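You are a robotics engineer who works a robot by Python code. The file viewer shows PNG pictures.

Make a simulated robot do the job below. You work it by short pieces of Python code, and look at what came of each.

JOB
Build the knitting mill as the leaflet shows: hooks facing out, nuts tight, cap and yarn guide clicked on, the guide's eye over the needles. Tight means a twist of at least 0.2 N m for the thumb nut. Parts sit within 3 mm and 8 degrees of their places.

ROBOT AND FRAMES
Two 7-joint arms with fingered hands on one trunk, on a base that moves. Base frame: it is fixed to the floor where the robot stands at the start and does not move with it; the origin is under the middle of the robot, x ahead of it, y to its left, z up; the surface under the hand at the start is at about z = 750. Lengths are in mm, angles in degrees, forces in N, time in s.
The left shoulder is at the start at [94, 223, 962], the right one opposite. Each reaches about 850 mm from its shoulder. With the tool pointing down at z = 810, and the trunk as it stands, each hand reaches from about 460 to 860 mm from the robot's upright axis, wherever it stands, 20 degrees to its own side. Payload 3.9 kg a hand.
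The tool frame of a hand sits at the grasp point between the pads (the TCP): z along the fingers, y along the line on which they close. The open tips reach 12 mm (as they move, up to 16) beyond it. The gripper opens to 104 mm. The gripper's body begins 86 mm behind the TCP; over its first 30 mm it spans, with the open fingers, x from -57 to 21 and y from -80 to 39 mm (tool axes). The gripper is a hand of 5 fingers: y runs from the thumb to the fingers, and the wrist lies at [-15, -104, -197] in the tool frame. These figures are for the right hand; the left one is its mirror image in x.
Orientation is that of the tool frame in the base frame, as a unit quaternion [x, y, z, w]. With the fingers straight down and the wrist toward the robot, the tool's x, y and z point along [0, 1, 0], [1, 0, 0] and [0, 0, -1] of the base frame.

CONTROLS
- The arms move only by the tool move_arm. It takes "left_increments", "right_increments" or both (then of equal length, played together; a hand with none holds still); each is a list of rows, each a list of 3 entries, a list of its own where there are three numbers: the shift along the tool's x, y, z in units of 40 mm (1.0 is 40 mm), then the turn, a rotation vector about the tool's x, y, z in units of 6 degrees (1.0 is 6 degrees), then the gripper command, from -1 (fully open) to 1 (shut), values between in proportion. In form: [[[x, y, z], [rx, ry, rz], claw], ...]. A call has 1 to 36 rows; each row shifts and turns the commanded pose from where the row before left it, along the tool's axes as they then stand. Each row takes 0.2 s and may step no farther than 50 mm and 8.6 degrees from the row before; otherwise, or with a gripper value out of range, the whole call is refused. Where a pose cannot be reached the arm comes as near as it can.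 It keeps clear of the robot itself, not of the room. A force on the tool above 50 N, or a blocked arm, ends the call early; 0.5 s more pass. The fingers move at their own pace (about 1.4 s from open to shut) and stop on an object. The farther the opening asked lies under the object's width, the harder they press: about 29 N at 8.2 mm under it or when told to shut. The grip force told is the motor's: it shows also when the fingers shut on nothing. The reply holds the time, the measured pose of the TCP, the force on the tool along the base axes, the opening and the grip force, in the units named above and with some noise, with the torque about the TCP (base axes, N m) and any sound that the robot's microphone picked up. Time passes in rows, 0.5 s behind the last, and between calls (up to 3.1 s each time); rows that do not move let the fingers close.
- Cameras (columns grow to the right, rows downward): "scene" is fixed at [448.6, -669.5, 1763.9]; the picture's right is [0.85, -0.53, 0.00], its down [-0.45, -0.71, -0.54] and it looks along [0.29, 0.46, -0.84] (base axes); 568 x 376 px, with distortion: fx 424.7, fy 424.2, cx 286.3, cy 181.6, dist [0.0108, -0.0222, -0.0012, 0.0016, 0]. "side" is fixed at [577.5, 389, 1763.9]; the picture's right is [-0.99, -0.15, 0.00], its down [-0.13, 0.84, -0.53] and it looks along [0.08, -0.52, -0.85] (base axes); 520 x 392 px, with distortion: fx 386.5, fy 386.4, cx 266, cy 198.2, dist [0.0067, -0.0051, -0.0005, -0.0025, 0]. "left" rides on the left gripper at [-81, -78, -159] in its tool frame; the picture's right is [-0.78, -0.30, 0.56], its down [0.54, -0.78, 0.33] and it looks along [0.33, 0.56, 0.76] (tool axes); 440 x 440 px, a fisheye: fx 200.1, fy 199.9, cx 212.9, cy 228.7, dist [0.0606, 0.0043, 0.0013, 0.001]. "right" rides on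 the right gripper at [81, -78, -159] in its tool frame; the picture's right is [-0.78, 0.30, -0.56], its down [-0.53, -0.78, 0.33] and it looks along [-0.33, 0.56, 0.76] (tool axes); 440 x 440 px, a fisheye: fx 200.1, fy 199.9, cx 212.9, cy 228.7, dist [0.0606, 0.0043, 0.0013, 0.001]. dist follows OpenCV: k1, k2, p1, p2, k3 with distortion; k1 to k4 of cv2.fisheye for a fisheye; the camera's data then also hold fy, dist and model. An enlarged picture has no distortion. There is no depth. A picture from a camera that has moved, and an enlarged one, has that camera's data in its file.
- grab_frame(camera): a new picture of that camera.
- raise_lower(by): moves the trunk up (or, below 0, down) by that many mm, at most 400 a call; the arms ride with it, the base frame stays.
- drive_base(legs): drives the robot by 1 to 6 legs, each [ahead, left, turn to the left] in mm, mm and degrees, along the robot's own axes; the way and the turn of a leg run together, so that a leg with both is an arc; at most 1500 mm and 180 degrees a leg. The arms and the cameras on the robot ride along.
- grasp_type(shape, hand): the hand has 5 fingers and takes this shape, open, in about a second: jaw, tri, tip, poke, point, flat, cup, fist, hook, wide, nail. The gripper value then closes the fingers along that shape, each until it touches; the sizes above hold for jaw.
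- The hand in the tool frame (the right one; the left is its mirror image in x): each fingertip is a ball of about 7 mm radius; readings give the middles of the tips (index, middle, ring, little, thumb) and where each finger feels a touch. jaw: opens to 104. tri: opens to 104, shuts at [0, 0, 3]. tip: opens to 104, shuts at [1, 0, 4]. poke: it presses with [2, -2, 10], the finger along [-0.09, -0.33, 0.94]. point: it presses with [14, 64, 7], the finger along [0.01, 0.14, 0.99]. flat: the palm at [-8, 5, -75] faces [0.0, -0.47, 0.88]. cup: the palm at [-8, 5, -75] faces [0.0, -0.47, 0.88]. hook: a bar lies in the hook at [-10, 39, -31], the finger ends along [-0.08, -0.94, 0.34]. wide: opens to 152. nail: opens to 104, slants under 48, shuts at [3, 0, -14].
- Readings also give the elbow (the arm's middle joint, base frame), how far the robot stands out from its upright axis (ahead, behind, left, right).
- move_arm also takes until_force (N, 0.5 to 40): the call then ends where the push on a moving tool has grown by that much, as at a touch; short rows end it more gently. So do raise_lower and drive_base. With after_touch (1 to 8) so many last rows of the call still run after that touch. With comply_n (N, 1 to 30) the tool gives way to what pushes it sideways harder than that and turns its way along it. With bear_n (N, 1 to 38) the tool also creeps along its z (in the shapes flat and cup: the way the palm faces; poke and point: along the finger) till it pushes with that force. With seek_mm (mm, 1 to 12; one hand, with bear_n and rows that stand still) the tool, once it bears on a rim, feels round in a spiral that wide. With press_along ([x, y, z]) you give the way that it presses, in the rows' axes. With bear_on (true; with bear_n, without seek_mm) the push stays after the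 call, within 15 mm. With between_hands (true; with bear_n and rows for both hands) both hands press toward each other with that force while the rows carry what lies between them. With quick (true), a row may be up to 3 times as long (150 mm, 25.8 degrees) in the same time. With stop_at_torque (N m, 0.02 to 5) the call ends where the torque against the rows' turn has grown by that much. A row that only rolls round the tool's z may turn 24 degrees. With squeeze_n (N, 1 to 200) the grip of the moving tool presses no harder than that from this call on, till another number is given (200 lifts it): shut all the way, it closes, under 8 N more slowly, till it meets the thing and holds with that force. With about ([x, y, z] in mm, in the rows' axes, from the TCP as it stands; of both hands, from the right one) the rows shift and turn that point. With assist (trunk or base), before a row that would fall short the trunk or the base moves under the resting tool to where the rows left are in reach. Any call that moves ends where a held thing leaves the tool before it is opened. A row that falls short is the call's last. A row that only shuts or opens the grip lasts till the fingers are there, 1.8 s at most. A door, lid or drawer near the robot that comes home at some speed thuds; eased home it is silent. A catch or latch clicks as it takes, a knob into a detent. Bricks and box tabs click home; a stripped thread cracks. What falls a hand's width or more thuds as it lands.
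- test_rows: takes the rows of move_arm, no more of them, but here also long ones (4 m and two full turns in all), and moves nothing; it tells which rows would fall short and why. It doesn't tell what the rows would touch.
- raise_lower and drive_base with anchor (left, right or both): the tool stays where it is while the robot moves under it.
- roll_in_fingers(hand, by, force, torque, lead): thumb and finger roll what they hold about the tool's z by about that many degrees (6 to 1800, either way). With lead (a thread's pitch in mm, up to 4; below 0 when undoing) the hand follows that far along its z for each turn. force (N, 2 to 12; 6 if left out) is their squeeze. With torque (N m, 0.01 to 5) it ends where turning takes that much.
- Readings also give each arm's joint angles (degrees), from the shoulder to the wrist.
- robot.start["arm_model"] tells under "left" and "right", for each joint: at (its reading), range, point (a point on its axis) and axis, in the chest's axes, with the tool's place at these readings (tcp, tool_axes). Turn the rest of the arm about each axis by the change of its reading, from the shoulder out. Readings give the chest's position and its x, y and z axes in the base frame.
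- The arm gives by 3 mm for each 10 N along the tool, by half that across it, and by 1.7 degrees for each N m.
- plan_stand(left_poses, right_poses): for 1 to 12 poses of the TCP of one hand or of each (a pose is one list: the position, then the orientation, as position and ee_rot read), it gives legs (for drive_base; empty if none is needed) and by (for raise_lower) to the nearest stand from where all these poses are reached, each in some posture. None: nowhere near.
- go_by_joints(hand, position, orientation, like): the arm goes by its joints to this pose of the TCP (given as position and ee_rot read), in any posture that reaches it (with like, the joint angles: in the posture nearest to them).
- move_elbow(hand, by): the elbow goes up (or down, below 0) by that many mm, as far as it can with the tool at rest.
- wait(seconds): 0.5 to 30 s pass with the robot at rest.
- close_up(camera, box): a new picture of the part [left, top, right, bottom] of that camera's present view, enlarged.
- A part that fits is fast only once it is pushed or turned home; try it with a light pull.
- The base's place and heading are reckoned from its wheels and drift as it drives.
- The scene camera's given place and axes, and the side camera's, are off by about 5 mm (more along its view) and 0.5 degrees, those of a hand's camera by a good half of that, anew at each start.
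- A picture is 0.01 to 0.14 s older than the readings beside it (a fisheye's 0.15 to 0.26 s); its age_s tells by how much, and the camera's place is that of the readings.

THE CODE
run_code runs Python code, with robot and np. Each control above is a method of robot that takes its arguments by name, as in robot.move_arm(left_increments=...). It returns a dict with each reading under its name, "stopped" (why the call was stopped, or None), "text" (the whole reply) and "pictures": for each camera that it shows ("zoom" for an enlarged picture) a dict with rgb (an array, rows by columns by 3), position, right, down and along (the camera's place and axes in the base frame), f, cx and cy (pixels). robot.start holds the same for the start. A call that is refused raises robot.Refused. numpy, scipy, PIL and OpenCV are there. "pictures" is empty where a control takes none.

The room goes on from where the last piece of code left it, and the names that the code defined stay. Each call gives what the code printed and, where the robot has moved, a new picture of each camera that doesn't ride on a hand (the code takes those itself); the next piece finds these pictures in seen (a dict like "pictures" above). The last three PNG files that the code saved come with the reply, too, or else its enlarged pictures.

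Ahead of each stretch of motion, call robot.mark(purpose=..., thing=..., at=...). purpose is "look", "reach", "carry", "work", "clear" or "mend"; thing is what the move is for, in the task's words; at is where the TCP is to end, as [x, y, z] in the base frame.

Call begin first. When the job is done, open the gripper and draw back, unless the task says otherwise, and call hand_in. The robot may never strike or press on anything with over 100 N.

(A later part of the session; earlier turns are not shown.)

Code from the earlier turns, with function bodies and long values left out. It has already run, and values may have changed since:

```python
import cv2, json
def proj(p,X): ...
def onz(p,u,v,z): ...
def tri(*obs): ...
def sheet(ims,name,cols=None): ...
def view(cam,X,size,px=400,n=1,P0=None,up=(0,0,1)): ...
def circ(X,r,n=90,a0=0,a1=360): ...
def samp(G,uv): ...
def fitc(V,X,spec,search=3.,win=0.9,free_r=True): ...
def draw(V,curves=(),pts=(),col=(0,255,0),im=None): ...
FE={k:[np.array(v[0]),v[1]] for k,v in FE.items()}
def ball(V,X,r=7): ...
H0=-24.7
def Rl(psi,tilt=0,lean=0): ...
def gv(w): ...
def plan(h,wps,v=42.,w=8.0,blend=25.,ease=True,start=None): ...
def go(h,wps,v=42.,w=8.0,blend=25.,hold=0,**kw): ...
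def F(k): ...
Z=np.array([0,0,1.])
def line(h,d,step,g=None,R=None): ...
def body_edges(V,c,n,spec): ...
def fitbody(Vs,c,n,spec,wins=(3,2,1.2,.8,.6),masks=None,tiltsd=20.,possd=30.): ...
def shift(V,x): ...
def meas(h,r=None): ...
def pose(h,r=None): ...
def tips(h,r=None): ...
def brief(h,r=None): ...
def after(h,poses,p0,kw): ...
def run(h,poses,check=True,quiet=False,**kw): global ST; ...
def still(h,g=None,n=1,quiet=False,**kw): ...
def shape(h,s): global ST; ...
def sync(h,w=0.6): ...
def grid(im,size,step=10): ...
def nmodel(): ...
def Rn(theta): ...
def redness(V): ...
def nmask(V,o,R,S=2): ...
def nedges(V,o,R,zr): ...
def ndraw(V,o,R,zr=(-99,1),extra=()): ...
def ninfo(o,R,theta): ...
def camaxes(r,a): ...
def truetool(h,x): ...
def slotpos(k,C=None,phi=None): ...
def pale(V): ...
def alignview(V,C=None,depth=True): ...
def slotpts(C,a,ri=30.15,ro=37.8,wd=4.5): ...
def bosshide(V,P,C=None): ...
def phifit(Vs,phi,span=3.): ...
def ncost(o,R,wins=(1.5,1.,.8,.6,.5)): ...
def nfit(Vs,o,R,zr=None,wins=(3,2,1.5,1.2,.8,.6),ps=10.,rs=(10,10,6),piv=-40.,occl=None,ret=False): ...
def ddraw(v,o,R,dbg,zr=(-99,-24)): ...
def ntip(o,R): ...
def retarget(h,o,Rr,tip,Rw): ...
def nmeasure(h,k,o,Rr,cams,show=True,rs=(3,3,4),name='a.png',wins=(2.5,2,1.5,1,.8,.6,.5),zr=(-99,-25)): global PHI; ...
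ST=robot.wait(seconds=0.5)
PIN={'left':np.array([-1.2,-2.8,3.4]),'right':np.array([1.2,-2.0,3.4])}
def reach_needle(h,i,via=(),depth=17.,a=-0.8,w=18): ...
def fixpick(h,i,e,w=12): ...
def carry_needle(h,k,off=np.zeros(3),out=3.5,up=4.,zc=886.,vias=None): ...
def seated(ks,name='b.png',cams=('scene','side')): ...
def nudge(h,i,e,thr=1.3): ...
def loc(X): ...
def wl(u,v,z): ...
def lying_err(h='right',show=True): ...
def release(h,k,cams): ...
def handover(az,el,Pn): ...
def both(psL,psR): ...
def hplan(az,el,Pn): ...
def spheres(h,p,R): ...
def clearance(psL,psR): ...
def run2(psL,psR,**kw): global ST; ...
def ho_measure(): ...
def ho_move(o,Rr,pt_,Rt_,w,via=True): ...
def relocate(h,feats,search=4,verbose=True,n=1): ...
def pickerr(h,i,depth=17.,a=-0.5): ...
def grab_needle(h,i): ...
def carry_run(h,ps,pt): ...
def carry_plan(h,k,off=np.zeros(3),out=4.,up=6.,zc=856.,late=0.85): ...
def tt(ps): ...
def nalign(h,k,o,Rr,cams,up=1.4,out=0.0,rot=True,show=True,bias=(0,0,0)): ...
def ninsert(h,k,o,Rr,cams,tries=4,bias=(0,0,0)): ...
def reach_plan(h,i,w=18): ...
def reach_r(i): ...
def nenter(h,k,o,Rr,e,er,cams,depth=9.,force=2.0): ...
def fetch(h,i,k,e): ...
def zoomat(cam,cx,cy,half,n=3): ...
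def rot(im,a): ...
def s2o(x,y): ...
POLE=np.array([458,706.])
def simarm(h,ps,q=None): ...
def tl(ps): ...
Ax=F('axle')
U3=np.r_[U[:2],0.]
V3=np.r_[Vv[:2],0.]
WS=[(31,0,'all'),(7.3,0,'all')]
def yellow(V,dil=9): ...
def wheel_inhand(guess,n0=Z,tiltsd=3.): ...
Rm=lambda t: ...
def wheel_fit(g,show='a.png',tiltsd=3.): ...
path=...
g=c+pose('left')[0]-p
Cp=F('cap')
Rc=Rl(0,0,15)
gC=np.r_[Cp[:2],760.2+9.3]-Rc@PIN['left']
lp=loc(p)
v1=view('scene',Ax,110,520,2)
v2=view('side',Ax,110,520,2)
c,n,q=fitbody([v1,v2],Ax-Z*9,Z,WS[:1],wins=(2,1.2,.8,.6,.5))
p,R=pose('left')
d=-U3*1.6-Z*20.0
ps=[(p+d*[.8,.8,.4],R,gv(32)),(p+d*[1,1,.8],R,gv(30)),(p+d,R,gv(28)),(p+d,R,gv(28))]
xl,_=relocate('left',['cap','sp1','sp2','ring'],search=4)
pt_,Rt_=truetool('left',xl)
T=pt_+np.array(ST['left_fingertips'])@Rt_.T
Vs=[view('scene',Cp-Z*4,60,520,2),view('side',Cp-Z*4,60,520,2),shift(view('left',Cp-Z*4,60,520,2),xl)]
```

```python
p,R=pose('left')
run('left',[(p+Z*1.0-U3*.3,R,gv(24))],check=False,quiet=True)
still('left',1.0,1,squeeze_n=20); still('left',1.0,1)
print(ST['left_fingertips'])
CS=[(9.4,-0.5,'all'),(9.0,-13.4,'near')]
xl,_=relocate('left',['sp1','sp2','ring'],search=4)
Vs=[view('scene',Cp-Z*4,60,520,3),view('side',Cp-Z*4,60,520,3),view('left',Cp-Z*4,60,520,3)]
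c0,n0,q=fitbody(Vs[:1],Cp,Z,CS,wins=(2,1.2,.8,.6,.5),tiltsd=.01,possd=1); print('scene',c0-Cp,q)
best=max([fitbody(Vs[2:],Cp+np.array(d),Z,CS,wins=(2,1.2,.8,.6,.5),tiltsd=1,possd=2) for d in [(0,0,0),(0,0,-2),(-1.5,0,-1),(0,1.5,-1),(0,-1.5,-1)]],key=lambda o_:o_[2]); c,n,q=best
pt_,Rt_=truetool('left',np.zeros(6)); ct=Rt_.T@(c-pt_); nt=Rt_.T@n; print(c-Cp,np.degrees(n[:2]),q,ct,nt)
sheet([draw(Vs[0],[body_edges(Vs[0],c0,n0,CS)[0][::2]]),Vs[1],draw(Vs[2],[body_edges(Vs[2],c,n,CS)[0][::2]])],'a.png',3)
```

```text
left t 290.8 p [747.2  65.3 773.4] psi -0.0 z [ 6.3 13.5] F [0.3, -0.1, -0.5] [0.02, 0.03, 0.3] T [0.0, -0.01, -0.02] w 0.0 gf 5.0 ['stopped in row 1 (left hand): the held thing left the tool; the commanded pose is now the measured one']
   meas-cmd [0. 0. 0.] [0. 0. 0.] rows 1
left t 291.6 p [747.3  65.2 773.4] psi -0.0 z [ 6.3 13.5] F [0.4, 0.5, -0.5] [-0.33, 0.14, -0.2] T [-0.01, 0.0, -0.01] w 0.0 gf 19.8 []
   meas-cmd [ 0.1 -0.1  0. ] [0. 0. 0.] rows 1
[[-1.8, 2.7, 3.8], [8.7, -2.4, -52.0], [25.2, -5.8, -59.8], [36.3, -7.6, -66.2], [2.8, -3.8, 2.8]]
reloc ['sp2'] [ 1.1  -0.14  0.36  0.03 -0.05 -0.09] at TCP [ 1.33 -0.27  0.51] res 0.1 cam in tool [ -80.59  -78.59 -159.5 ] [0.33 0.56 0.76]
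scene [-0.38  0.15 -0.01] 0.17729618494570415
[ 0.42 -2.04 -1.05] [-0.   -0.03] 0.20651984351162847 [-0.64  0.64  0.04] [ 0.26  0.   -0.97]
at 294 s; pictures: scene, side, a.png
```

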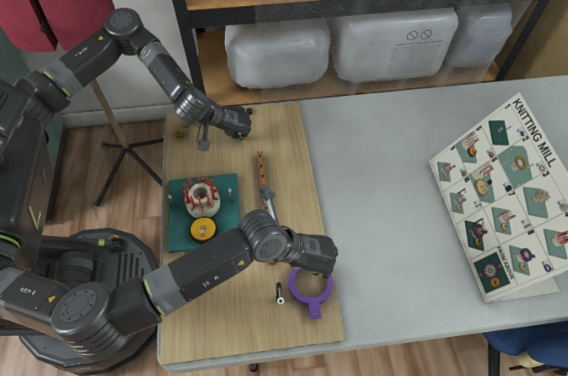

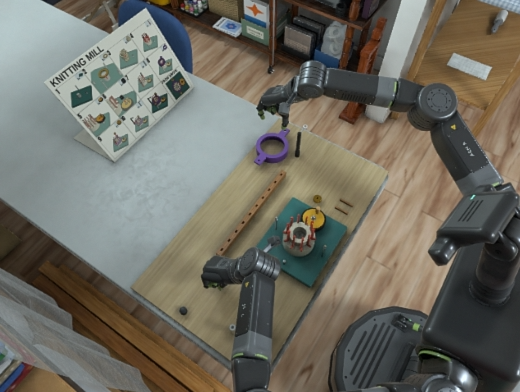

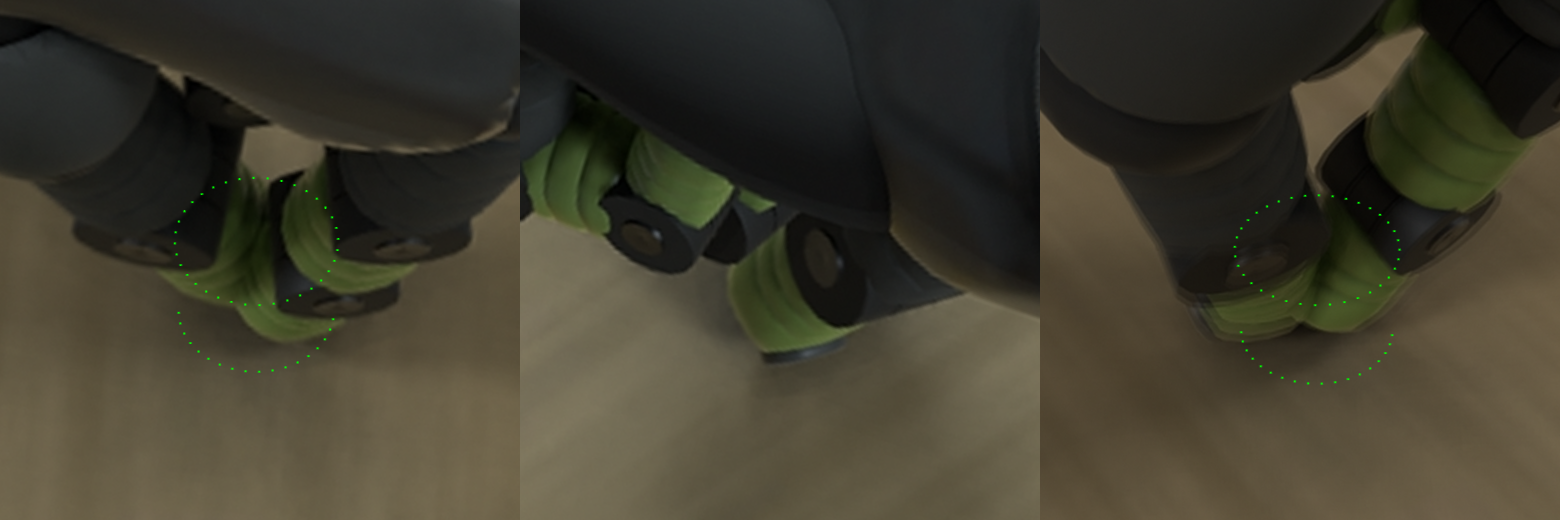

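```python
P0=seen['side']; X=onz(P0,183.5,311,768); print(loc(X))
Vs=[view('scene',X,70,520,3),view('side',X,70,520,3)]
try: Vs.append(view('left',X,70,520,3))
except Exception as ex: print(ex)
Vs+= [view('scene',X,300,520,1),view('side',X,300,520,1)]
sheet(Vs,'a.png',3)
print(ST['text'])
```

```text
[658.74 328.74 768.  ]
time: 291.6
left_position: [747.3, 65.2, 773.4]
left_ee_rot: [0.835, 0.535, 0.111, -0.07]
left_wrist_force: [0.4, 0.5, -0.5]
left_mean force: [-0.33, 0.14, -0.2]
left_wrist_torque: [-0.01, 0.0, -0.01]
left_gripper_width: 0.0
left_finger_force: 19.8
left_shape: tip
left_fingertips: [[-1.8, 2.7, 3.8], [8.7, -2.4, -52.0], [25.2, -5.8, -59.8], [36.3, -7.6, -66.2], [2.8, -3.8, 2.8]]
left_joint angles: [119.0, 42.9, -104.6, 104.6, 56.6, -77.0, 63.4]
left_elbow: [589.3, 374.6, 1010.4]
right_position: [677.6, -412.5, 901.3]
right_ee_rot: [0.841, 0.542, -0.002, -0.001]
right_wrist_force: [-0.2, 0.3, -0.3]
right_mean force: [-0.43, -0.14, 0.1]
right_wrist_torque: [0.03, -0.03, 0.05]
right_gripper_width: 61.3
right_finger_force: 0.1
right_shape: tip
right_fingertips: [[-0.3, 37.3, 4.4], [-8.0, -2.3, -47.2], [-25.1, -7.3, -54.7], [-36.1, -7.9, -61.9], [1.4, -38.0, 3.3]]
right_joint angles: [130.5, 29.0, -111.6, 56.4, 96.1, -59.9, 27.2]
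right_elbow: [271.4, -356.7, 1072.4]
left joints allow a turn about the tool's z of: [150.0, -140.0]
trunk travel left (down, up): [-101.0, 290.0]
robot x, y, heading: [97.6, 132.2, -25.2]
stands out: [813.0, 445.0, 504.0, 440.0]
chest position: [149.4, 104.2, 973.1]
chest axes: [[0.864, -0.4069, -0.2966], [0.426, 0.9047, 0.0], [0.2684, -0.1263, 0.955]]
at 295 s; pictures: a.png
```

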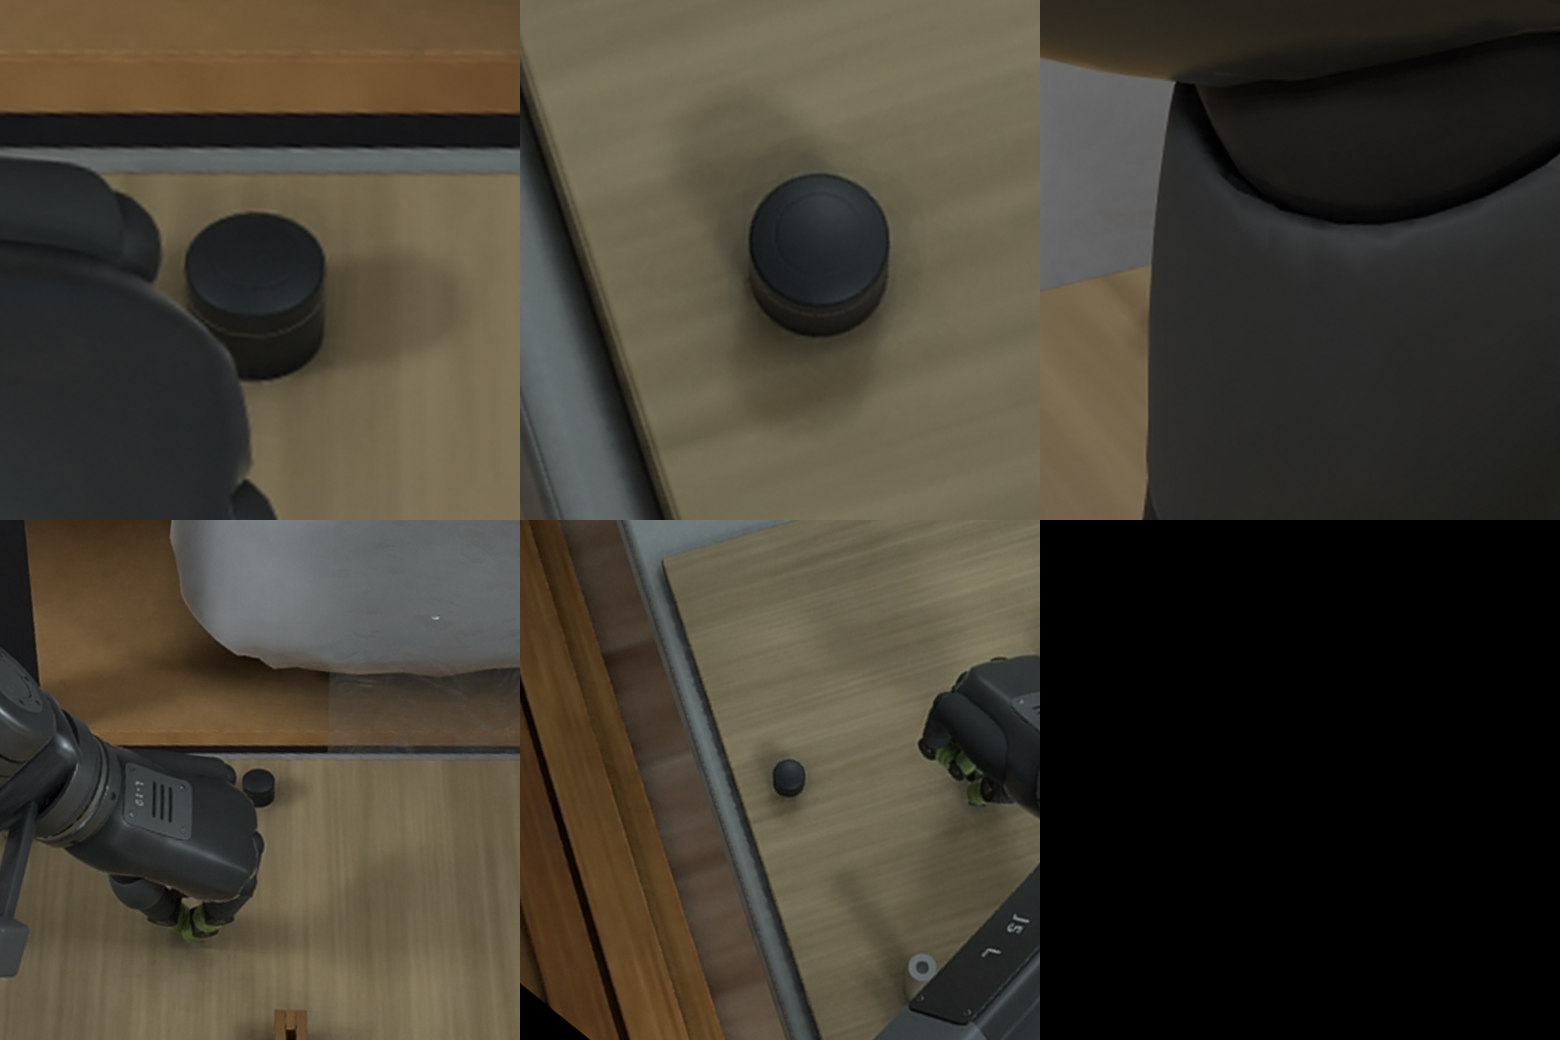

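```python
v1,v2=Vs[0],Vs[1]
Cn,res=tri((v1,255,265),(v2,819-520,240)); print(Cn,res)
c,n,q=fitbody([v1,v2],Cn,Z,[(9.4,-0.5,'far'),(9.0,-13.4,'near')],wins=(2,1.2,.8,.6,.5),tiltsd=.01,possd=3); print(c,loc(c),q)
FE['cap'][0]=c.copy(); Cp=F('cap')
Rc=Rl(-20,0,15); PC=np.array([0,-1.2,3.6])
gC=np.r_[Cp[:2],760.2+8.6]-Rc@PC
p,R=pose('left')
off=np.array([0.5,1.8,-1.5])
ps=plan('left',[(p+Z*22+V3*10,None,gv(12)),(gC+off+Z*32-V3*15,Rc,gv(32)),(gC+off+Z*14,Rc,gv(34))],v=30,w=6,blend=18); ps+=ps[-1:]*2
print(len(ps),[round(np.linalg.norm(el[:2]-POLE)) for q,e,el in simarm('left',ps)])
robot.mark(purpose='mend',thing='cap',at=gC.tolist())
run('left',ps); print(ST['left_elbow'],np.linalg.norm(np.array(ST['left_elbow'][:2])-POLE))
def capcheck(X,size=70):
    V=view('left',X,size,520,2); Xf,sp,q=fitc(V,X,FE['cap'][1],search=5,free_r=False)
    pt_,Rt_=truetool('left',np.zeros(6)); d=X-Xf; pt_=pt_+d; W=dict(V); W['position']=V['position']+d
    T=pt_+np.array(ST['left_fingertips'])@Rt_.T; Rz=Rl(np.degrees(np.arctan2(Rt_[1,1],Rt_[0,1]))-H0)
    print('shift',d,'q',round(q,2),'z cam/meas/cmd',pt_[2],meas('left')[0][2],pose('left')[0][2],'index',Rz.T@(T[0]-X),'thumb',Rz.T@(T[4]-X))
    Vs=[view('scene',X,size,520,2),view('side',X,size,520,2),W]
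    sheet([draw(v,[circ(X,9.4,30)]+[ball(v,t,7) for t in T[[0,4]]]) for v in Vs],'a.png',3); return pt_,Rt_,T
pt_,Rt_,T=capcheck(Cp)
```

```text
[825.78 145.61 772.84] [0.02, 0.02]
[825.78 145.62 773.35] [658.13 323.38 773.35] 0.440420734522455
8 [351, 332, 313, 296, 285, 279, 279, 279]
left t 296.3 p [828.5 147.3 783. ] psi -20.1 z [10.6 10.7] F [0.0, -0.4, -0.1] [0.15, 0.11, -0.18] T [0.01, 0.01, -0.01] w 34.8 gf 0.0 []
   meas-cmd [ 2.02  1.39 -1.78] [ 0.16 -0.12 -0.08] rows 8
[559.8, 448.9, 995.5] 276.520614059784
shift [ 2.61 -0.48  0.  ] q 0.93 z cam/meas/cmd 783.4958975817754 783.0 784.7773329746415 index [ 4.78 26.71 -6.64] thumb [  4.68 -22.09  -7.07]
at 296 s; pictures: scene, side, a.png
```

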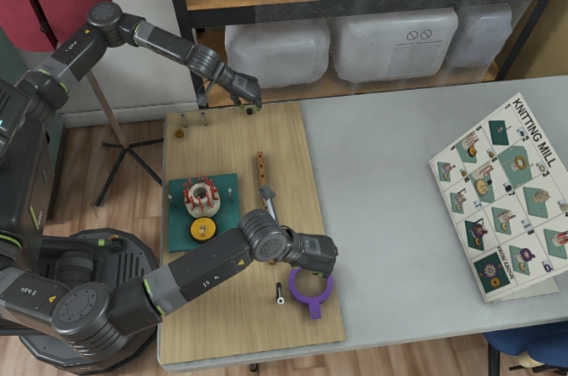

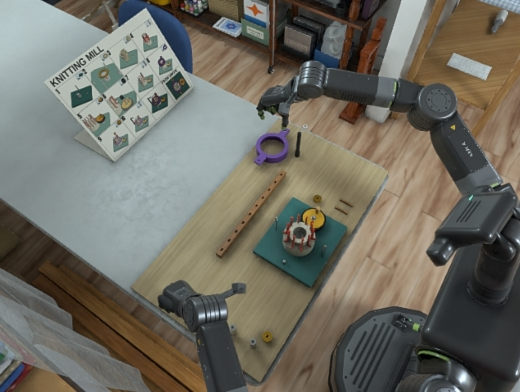

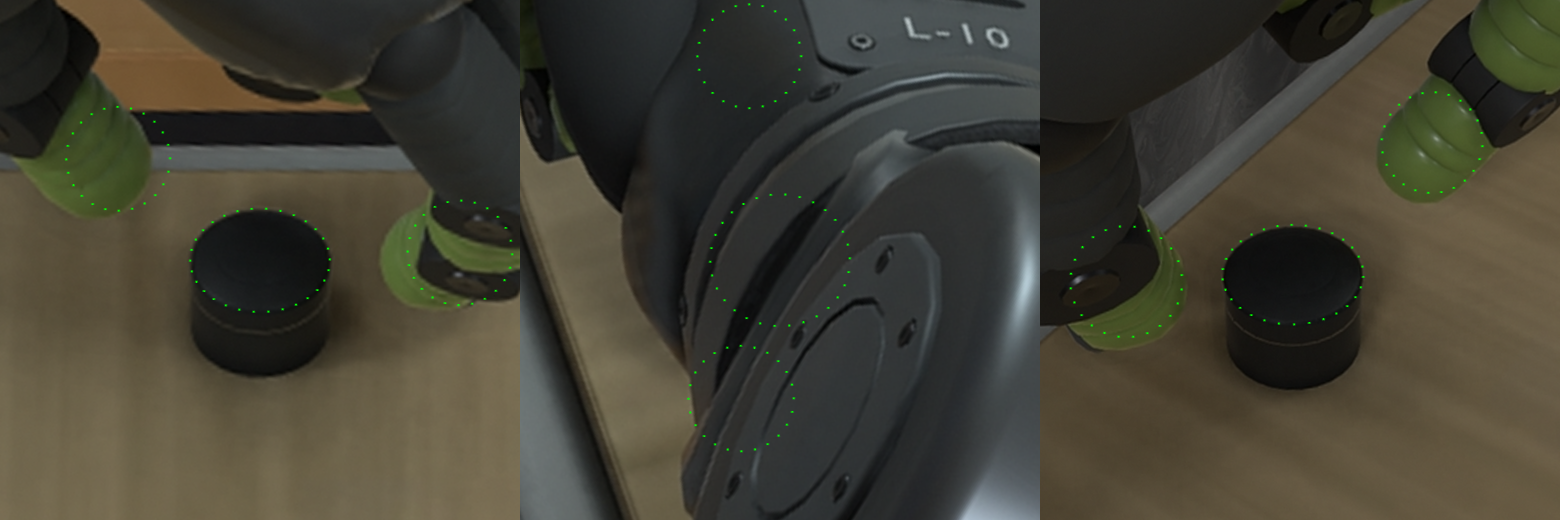

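```python
def green(V):
    a=V['rgb'].astype(np.float32); return (a[...,1]-a[...,2]*.6-a[...,0]*.4)/(a.sum(-1)+30)
def fitball(Vs,X,r=7.,dirs=None,search=4.):
    """fit a fingertip ball by the green silhouette on its lower/inner half; dirs: world direction of the free side"""
    from scipy.optimize import minimize
    Gs=[cv2.GaussianBlur(green(v),(0,0),1.2) for v in Vs]
    def cost(x):
        s=0
        for v,g in zip(Vs,Gs):
            B=ball(v,X+x,1)-(X+x); t=np.linspace(0,2*np.pi,72,endpoint=False); B=np.cos(t)[:,None]*B[0]+np.sin(t)[:,None]*B[6]
            a=X-v['position']; a/=np.linalg.norm(a); d=dirs-a*(dirs@a); d/=np.linalg.norm(d); B=B[B@d>0.05]
            gi=samp(g,proj(v,X+x+B*(r-.45))[None])[0]; go_=samp(g,proj(v,X+x+B*(r+.45))[None])[0]; s+=np.clip(gi-go_,-.03,.05).mean()
        return -s
    rng=np.random.default_rng(0); c=sorted([(cost(x),tuple(x)) for x in rng.uniform(-search,search,(1500,3))])[:6]
    b=min([minimize(cost,x,method='Nelder-Mead',options=dict(xatol=.03,fatol=1e-5,initial_simplex=np.array(x)+np.vstack([np.zeros(3),np.eye(3)*.5]))) for _,x in c],key=lambda o_:o_.fun)
    return X+b.x,-b.fun/len(Vs)
def tipfit(h,Vs,T,Rt_,X,name='a.png',r=7.):
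    Rz=Rl(np.degrees(np.arctan2(Rt_[1,1],Rt_[0,1]))-H0); out=[]
    for i,s in ((0,-1),(4,1)):
        B,q=fitball(Vs,T[i],r,Rt_@np.array([0,.6*s,.8])); out.append(B); print('  tip',i,Rz.T@(B-X),'vs model',Rt_.T@(B-T[i]),round(q,3))
    sheet([draw(v,[ball(v,t,r) for t in out]) for v in Vs],name); return out
V=view('left',Cp,90,640,2); Xf,sp,q=fitc(V,Cp,FE['cap'][1],search=5,free_r=False); W=dict(V); W['position']=V['position']+Cp-Xf
Vs=[view('scene',Cp,90,640,3),W]
B=tipfit('left',Vs,T,Rt_,Cp); print(B)
```

```text
tip 0 [ 2.37 24.07 -7.8 ] vs model [-2.02 -2.63 -1.75] 0.049
  tip 4 [  0.2  -23.49 -10.37] vs model [-3.47 -1.4  -4.35] 0.05
[array([844.51, 130.31, 781.16]), array([809.28, 162.34, 783.72])]
at 296 s; pictures: a.png
```

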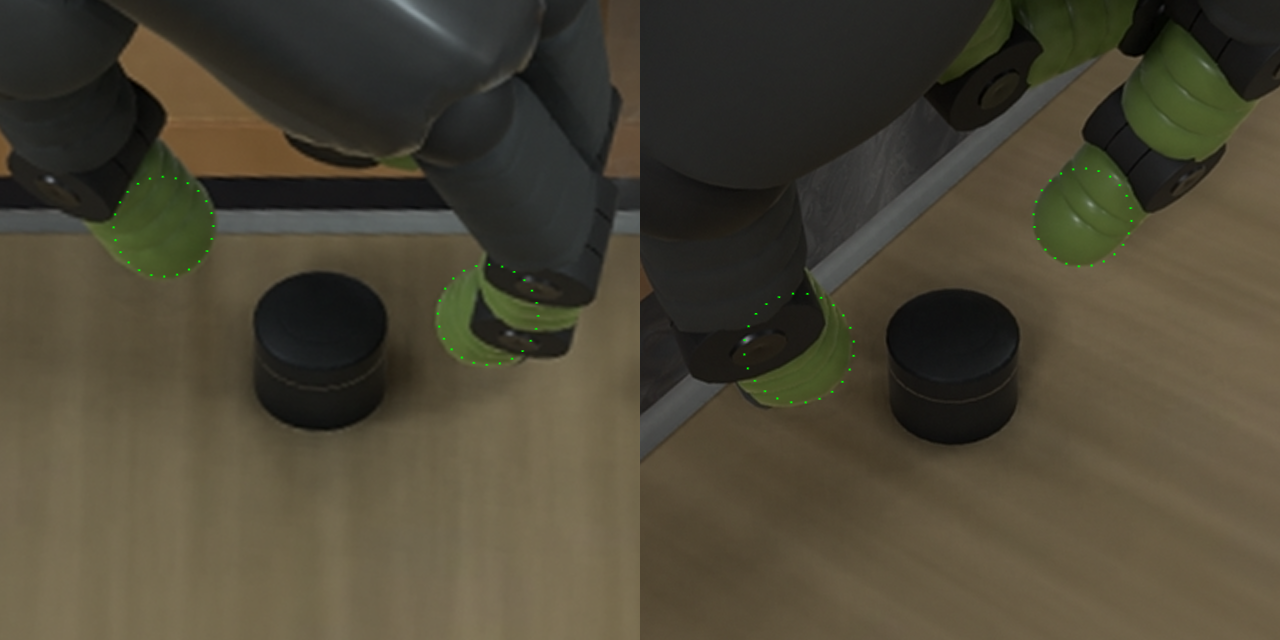

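```python
p,R=pose('left'); Rz=Rl(-20); d=Rz@np.array([-1.9,0.4,11.6])
ps=[(p+d*[.8,.8,.4],R,gv(31)),(p+d*[1,1,.8],R,gv(28)),(p+d,R,gv(26)),(p+d,R,gv(26)),(p+d,R,gv(26))]
run('left',ps,until_force=3)
def tipfit(h,Vs,T,Rt_,X,name='a.png'):
    Rz=Rl(np.degrees(np.arctan2(Rt_[1,1],Rt_[0,1]))-H0); out=[]
    for i,s,r in ((0,-1,7.),(4,1,8.)):
        B,q=fitball(Vs,T[i],r,Rt_@np.array([0,.6*s,.8]),search=3.5); out.append(B); print('  tip',i,Rz.T@(B-X),'vs model',Rt_.T@(B-T[i]),round(q,3))
    sheet([draw(v,[ball(v,t,r) for t,r in zip(out,(7,8))]) for v in Vs],name); return out
def pinchcheck(h,key,cams=('scene',),size=80,X=None,spec=None):
    X=F(key) if X is None else X; spec=FE[key][1] if spec is None else spec
    V=view(h,X,size,640,2); Xf,sp,q=fitc(V,X,spec,search=5,free_r=False); W=dict(V); W['position']=V['position']+X-Xf
    pt_,Rt_=truetool(h,np.zeros(6)); pt_=pt_+X-Xf; T=pt_+(np.array(ST[h+'_fingertips'])+(np.array([-1.8,-2,-1.5]) if h=='left' else 0))@Rt_.T; print('  cam shift',X-Xf,round(q,2))
    return tipfit(h,[view(cm,X,size,640,3) for cm in cams]+[W],T,Rt_,X)
B=pinchcheck('left','cap')
```

```text
left t 297.9 p [826.3 144.7 772.2] psi -20.1 z [10.6 10.7] F [1.1, 1.0, 0.4] [0.01, 0.03, -0.12] T [0.04, 0.01, 0.0] w 27.5 gf 0.1 []
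   meas-cmd [ 0.87  0.42 -0.98] [ 0.16 -0.12 -0.08] rows 5
  cam shift [ 1.2  -1.07  0.  ] 0.95
  tip 0 [-1.28 20.35  3.6 ] vs model [0.67 0.98 0.76] 0.05
  tip 4 [ -1.67 -21.99   2.03] vs model [ 1.71 -0.36 -1.04] 0.049
at 298 s; pictures: scene, side, a.png
```

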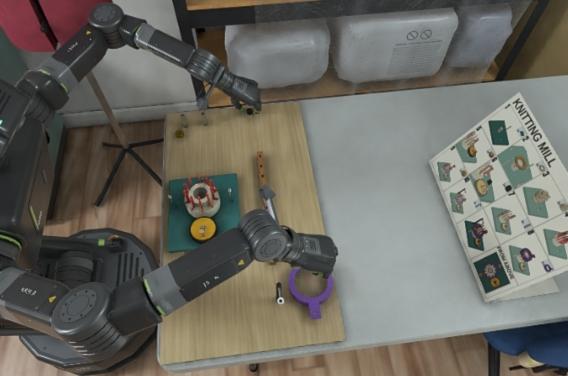

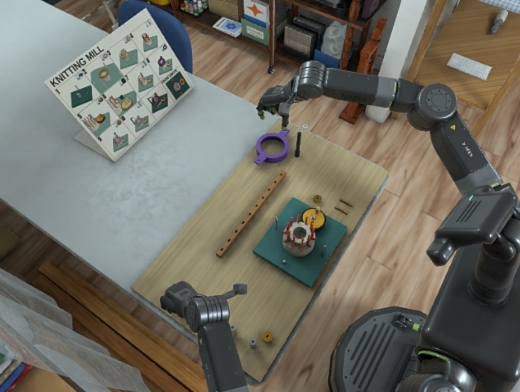

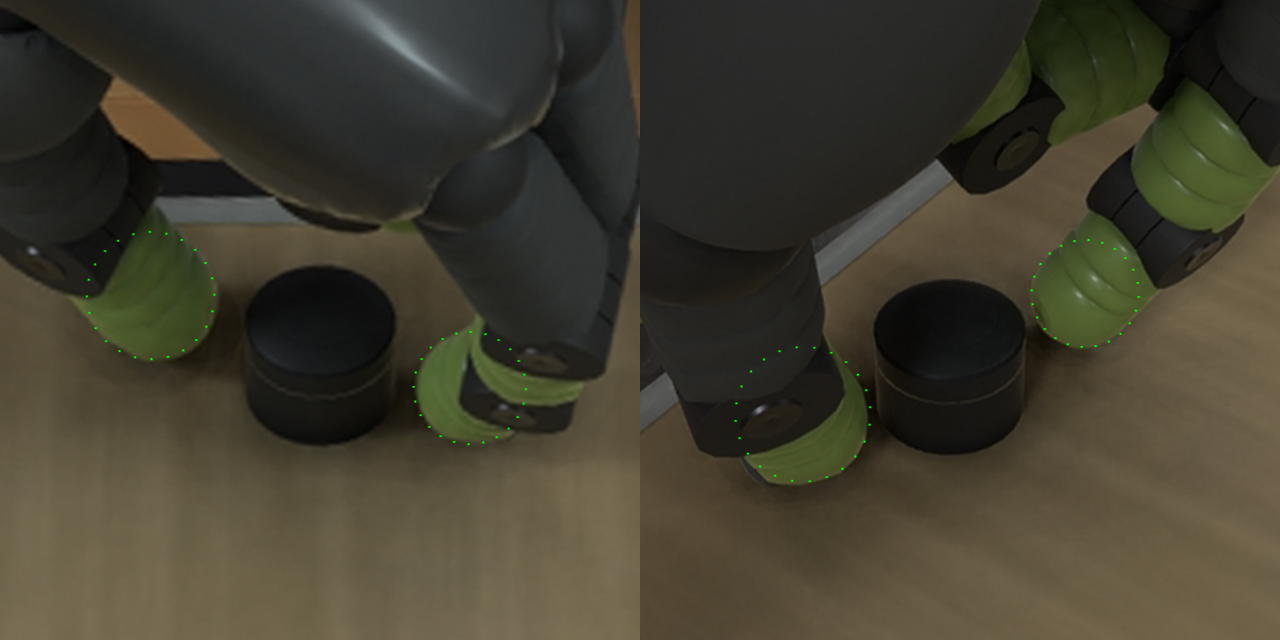

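```python
p,R=pose('left'); d=Rz@np.array([1.3,0.5,0.7])
run('left',[(p+d,R,gv(22))]*3,check=False)
B=pinchcheck('left','cap')
```

```text
left t 299.0 p [828.7 147.4 772.3] psi -20.1 z [10.7 10.6] F [-0.2, 0.8, 2.1] [0.06, 0.1, 0.6] T [-0.01, -0.01, -0.02] w 18.7 gf 0.1 ['left_touch: [[-3.0, 22.3, 13.5], -, -, -, -]']
   meas-cmd [ 2.    2.55 -0.18] [ 0.09 -0.27 -0.1 ] rows 3
  cam shift [-2.87 -1.12  0.  ] 0.96
  tip 0 [ 1.19 19.78  5.75] vs model [2.09 2.41 1.63] 0.04
  tip 4 [ -0.75 -19.37   2.08] vs model [ 0.92  1.36 -1.62] 0.04
at 299 s; pictures: scene, side, a.png
```

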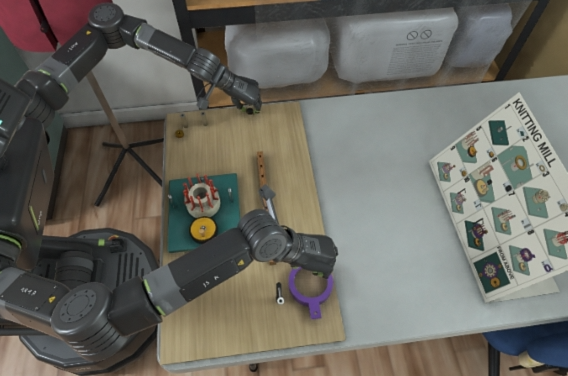

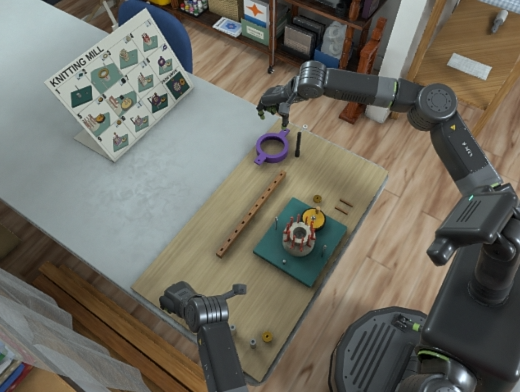

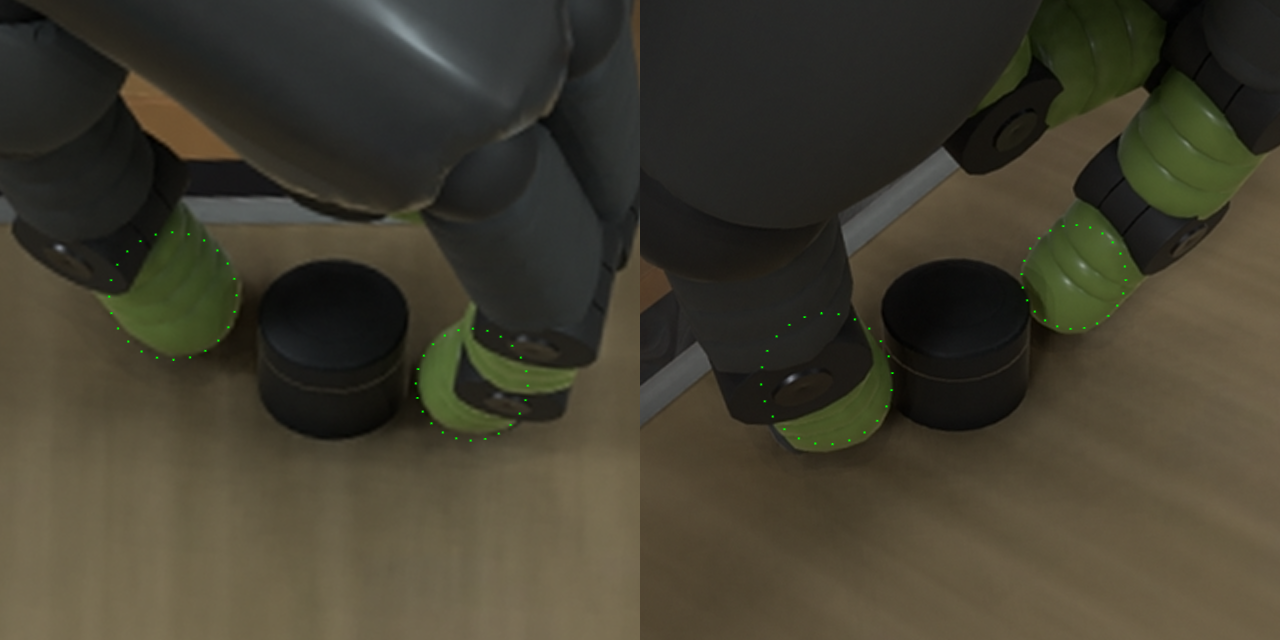

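```python
v=view('scene',Cp,60,520,3); Xf,sp,q=fitc(v,Cp,FE['cap'][1],search=4,free_r=False); print(Xf-Cp,q); FE['cap'][0]=Xf; Cp=F('cap')
B=pinchcheck('left','cap')
```

```text
[1.97 0.45 0.  ] 0.9431212597127743
  cam shift [-0.92 -0.67  0.  ] 0.93
  tip 0 [-0.69 18.51  4.11] vs model [ 0.72  1.14 -0.44] 0.049
  tip 4 [ -2.84 -20.35   0.43] vs model [-0.65  0.39 -3.77] 0.047
at 299 s; pictures: a.png
```

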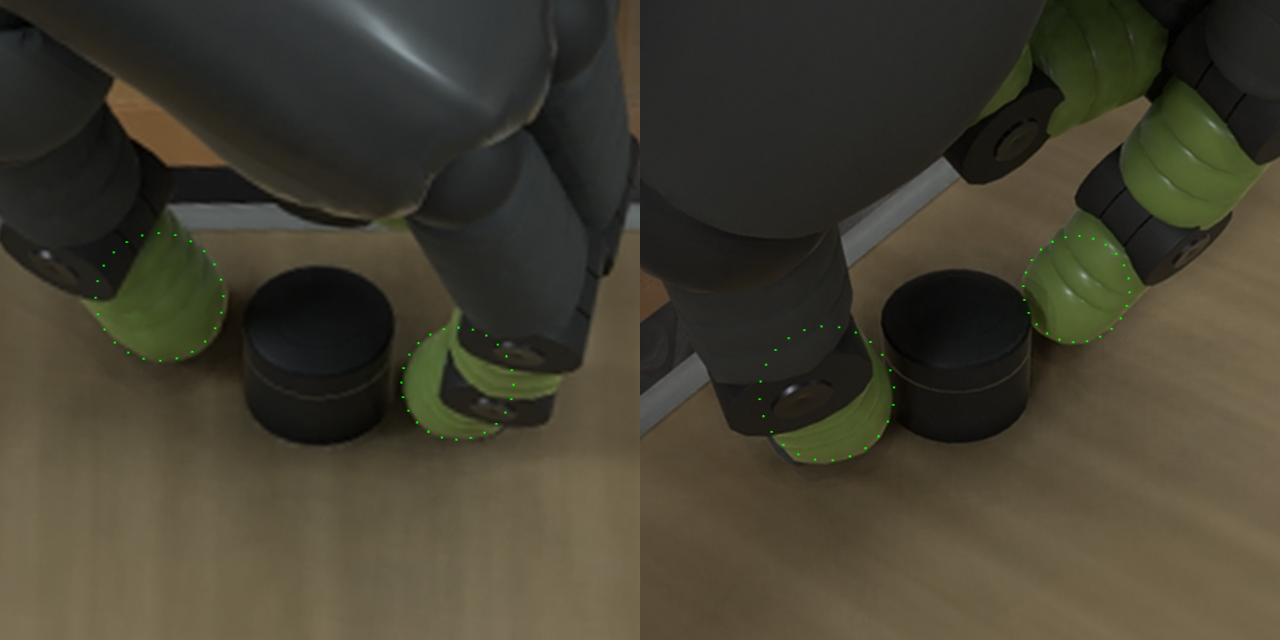

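```python
still('left',1.0,1,squeeze_n=5)
if not ST['stopped']: still('left',1.0,2)
print(ST['left_fingertips'])
v=view('scene',Cp,60,520,3); Xf,sp,q=fitc(v,Cp,FE['cap'][1],search=4,free_r=False); print(Xf-Cp,q)
V=view('left',Cp,60,520,3); sheet([draw(v,[circ(Xf,9.4,30)]),V],'a.png')
```

```text
left t 300.2 p [828.6 147.8 771.9] psi -20.1 z [10.6 10.7] F [1.1, 1.0, 0.6] [-0.63, 0.16, 1.3] T [-0.02, -0.01, 0.02] w 16.5 gf 2.9 ['left_touch: [[-0.3, 9.0, 5.7], -, -, -, [-0.7, -9.4, 2.4]]']
   meas-cmd [ 1.9   2.95 -0.58] [ 0.16 -0.12 -0.08] rows 1
left t 300.7 p [828.7 147.7 771.8] psi -20.1 z [10.6 10.7] F [0.4, 0.0, -0.5] [0.46, 0.18, 0.94] T [-0.01, -0.04, 0.0] w 16.8 gf 3.0 ['left_touch: [[-1.2, 9.9, 4.6], -, -, -, [0.1, -10.4, 2.8]]']
   meas-cmd [ 2.    2.85 -0.68] [ 0.16 -0.12 -0.08] rows 2
[[-1.0, 12.3, 4.0], [8.5, -2.6, -54.0], [24.3, -5.7, -61.6], [36.1, -6.7, -67.3], [0.1, -17.6, 2.9]]
[-1.28  1.44 -0.  ] 0.8084644287373906
at 301 s; pictures: scene, side, a.png
```

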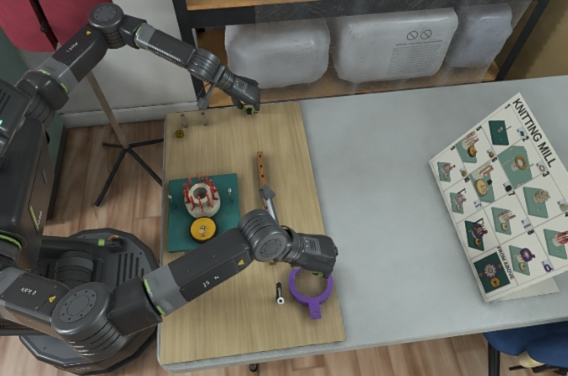

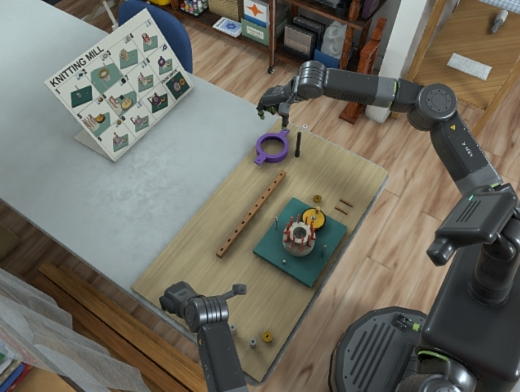

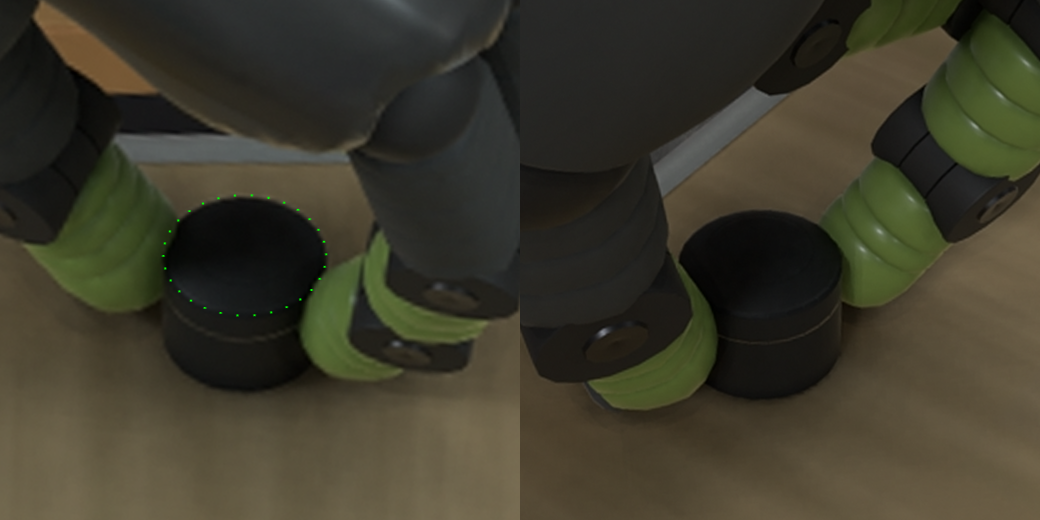

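```python
Cp=Xf.copy(); V=view('left',Cp,60,520,3); Xc,sp,q=fitc(V,Cp,FE['cap'][1],search=5,free_r=False)
pt_,Rt_=truetool('left',np.zeros(6)); ctc=Rt_.T@(Xc-pt_); print('cap top in camera tool frame',ctc,q)
p,R=pose('left'); ct=np.array([-0.5,-1.5,3.6])+R.T@(Z*4.5)
R1=Rl(0,0,15); top=np.r_[Ax[:2],Ax[2]+13.4+5]
pt=top-R1@ct+np.array([0.5,1.5,0]); lp=loc(p); lt=loc(pt); print(lp,lt)
ps=line('left',[0,0,14],7)
wp=[(wl(lp[0]-15,lp[1]-40,830),None,None),(wl(560,110,900),R1,None),(wl(530,20,906),R1,None),(wl(lt[0],-58,906),R1,None),(wl(lt[0],lt[1]-1,890),R1,None),(wl(lt[0],lt[1],845),R1,None),(pt,R1,None)]
ps+=plan('left',wp,v=38,w=8,blend=22,start=ps[-1][:2]); ps+=ps[-1:]*2
print([tuple(loc(q_[0]).round().tolist()) for q_ in ps])
robot.mark(purpose='carry',thing='cap',at=(pt-Z*13).tolist())
run('left',ps)
print(ST['left_fingertips'])
g=Ax+Z*12
xl,_=relocate('left',['wheel','cylon','nutR','ring','rh1'],search=4)
Vs=[view('scene',g,60,560,3),view('side',g,60,560,3),shift(view('left',g,60,560,3),xl)]
pt_,Rt_=truetool('left',xl); g=pt_+Rt_@ctc; print(loc(g)-loc(Ax))
sheet([draw(v,[circ(g,9.4,30),circ(Ax-Z*1.2,4,16)]) for v in Vs],'a.png')
```

```text
cap top in camera tool frame [ 0.42 -2.6  -0.66] 0.8801286513032117
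[659.28 323.07 772.48] [510.56 -79.11 824.79]
[(659.0, 323.0, 779.0), (659.0, 323.0, 786.0), (653.0, 305.0, 806.0), (643.0, 282.0, 829.0), (628.0, 250.0, 843.0), (613.0, 218.0, 856.0), (597.0, 186.0, 869.0), (582.0, 156.0, 882.0), (567.0, 124.0, 894.0), (553.0, 90.0, 901.0), (541.0, 54.0, 904.0), (530.0, 21.0, 906.0), (521.0, -15.0, 906.0), (512.0, -52.0, 906.0), (511.0, -79.0, 887.0), (511.0, -79.0, 852.0), (511.0, -79.0, 825.0), (511.0, -79.0, 825.0), (511.0, -79.0, 825.0)]
left t 305.5 p [ 523.7 -158.4  824.1] psi -0.0 z [ 6.2 13.4] F [-0.1, 0.0, 0.4] [-0.23, -0.1, -0.46] T [0.01, -0.01, -0.01] w 13.9 gf 2.8 ['left_touch: [[-1.4, 8.6, 3.5], -, -, -, [-0.7, -10.1, 3.7]]']
   meas-cmd [ 0.17 -0.02 -0.69] [-0.04 -0.03 -0.01] rows 19
[[-1.1, 13.7, 4.1], [8.8, -2.6, -54.1], [25.4, -6.3, -60.7], [36.1, -6.7, -67.3], [0.1, -16.0, 3.1]]
reloc ['nutR', 'ring', 'rh1'] [ 2.77  1.43 -0.17  0.2   0.03 -0.01] at TCP [2.71 1.86 0.03] res 0.2 cam in tool [ -82.9   -77.67 -160.02] [0.33 0.56 0.76]
[ 1.37  3.12 17.81]
at 306 s; pictures: scene, side, a.png
```

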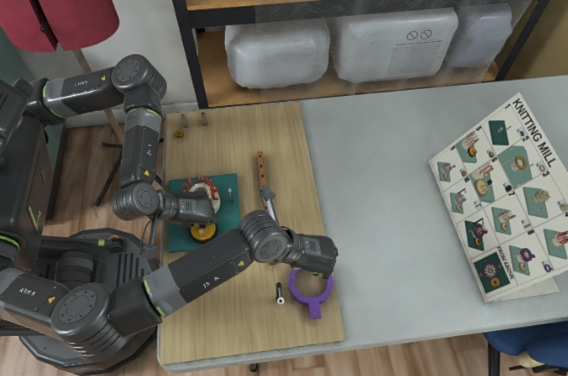

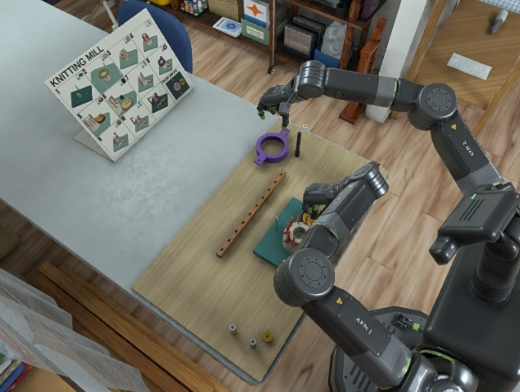

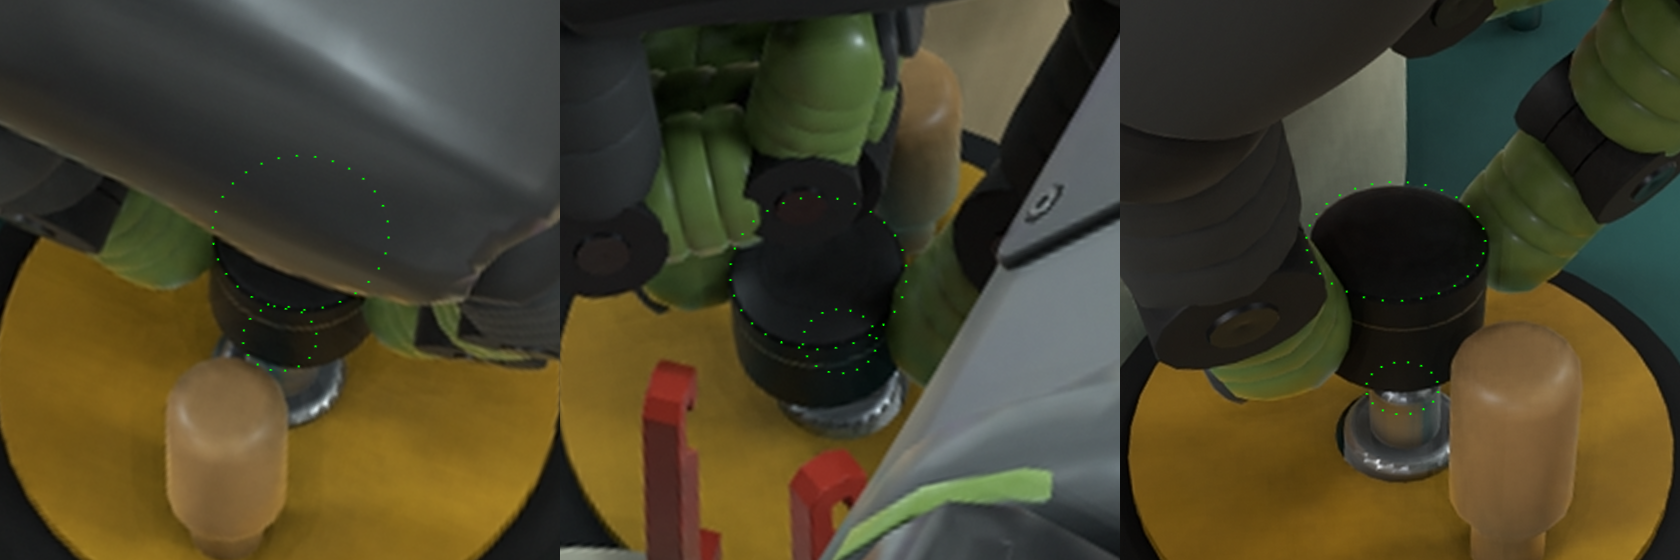

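```python
CS=[(9.3,-0.3,'far'),(9.25,-4.1,'near'),(8.9,-13.4,'near')]
def dark(V,dil=9):
    a=V['rgb'].astype(int); return cv2.dilate(((a.max(-1)<42)).astype(np.uint8),np.ones((dil,dil),np.uint8))>0
def wheelalign(V,big):
    c,n,q=fitbody([big],F('wheel'),Z,WS[:1],wins=(2,1.2,.8,.6,.5),masks=[yellow(big,7)],tiltsd=.001,possd=2)
    d=c-F('wheel'); W=dict(V); W['position']=V['position']-d; return W,d,q
def capfit(g,n0=Z,name='a.png'):
    xl,_=relocate('left',['wheel','cylon','nutR','ring','rh1'],search=4,verbose=False)
    m=Ax+Z*5; VL=shift(view('left',m,50,560,3),xl); VL,d,q=wheelalign(VL,shift(view('left',F('wheel'),90,640,2),xl)); print('  left align',d,round(q,2))
    Vs=[view('scene',m,50,560,4),view('side',m,50,560,4),VL]
    def msk(v,cm):
        M=np.zeros(v['rgb'].shape[:2],np.uint8); 
        return dark(v,11)
    Ms=[dark(v,11) for v in Vs]
    best=None
    for dd in [(0,0,0),(1,0,0),(-1,0,0),(0,1,0),(0,-1,0),(0,0,1),(0,0,-1),(-1,0,-1),(-1,-1,0)]:
        o_=fitbody(Vs,g+np.array(dd),n0,CS,wins=(1.5,1,.8,.6,.5,.4),masks=Ms,tiltsd=4,possd=5)
        if best is None or o_[2]>best[2]: best=o_
    c,n,q=best; b=c-n*13.4
    print('  cap bottom - axle top',loc(b)-loc(Ax),'tilt',np.degrees([n@U3,n@V3]),round(q,2))
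    sheet([draw(v,[body_edges(v,c,n,CS)[0],circ(np.r_[Ax[:2],798],7,24)]) for v in Vs],name); return c,n
print(loc(Ax),loc(F('wheel')))
c,n=capfit(g)
```

```text
[509.23 -80.23 807.28] [509.12 -79.9  798.4 ]
  left align [ 0.26  0.16 -0.37] 0.37
  cap bottom - axle top [1.37 3.03 3.98] tilt [ 0.24 -0.87] 0.3
at 306 s; pictures: a.png
```

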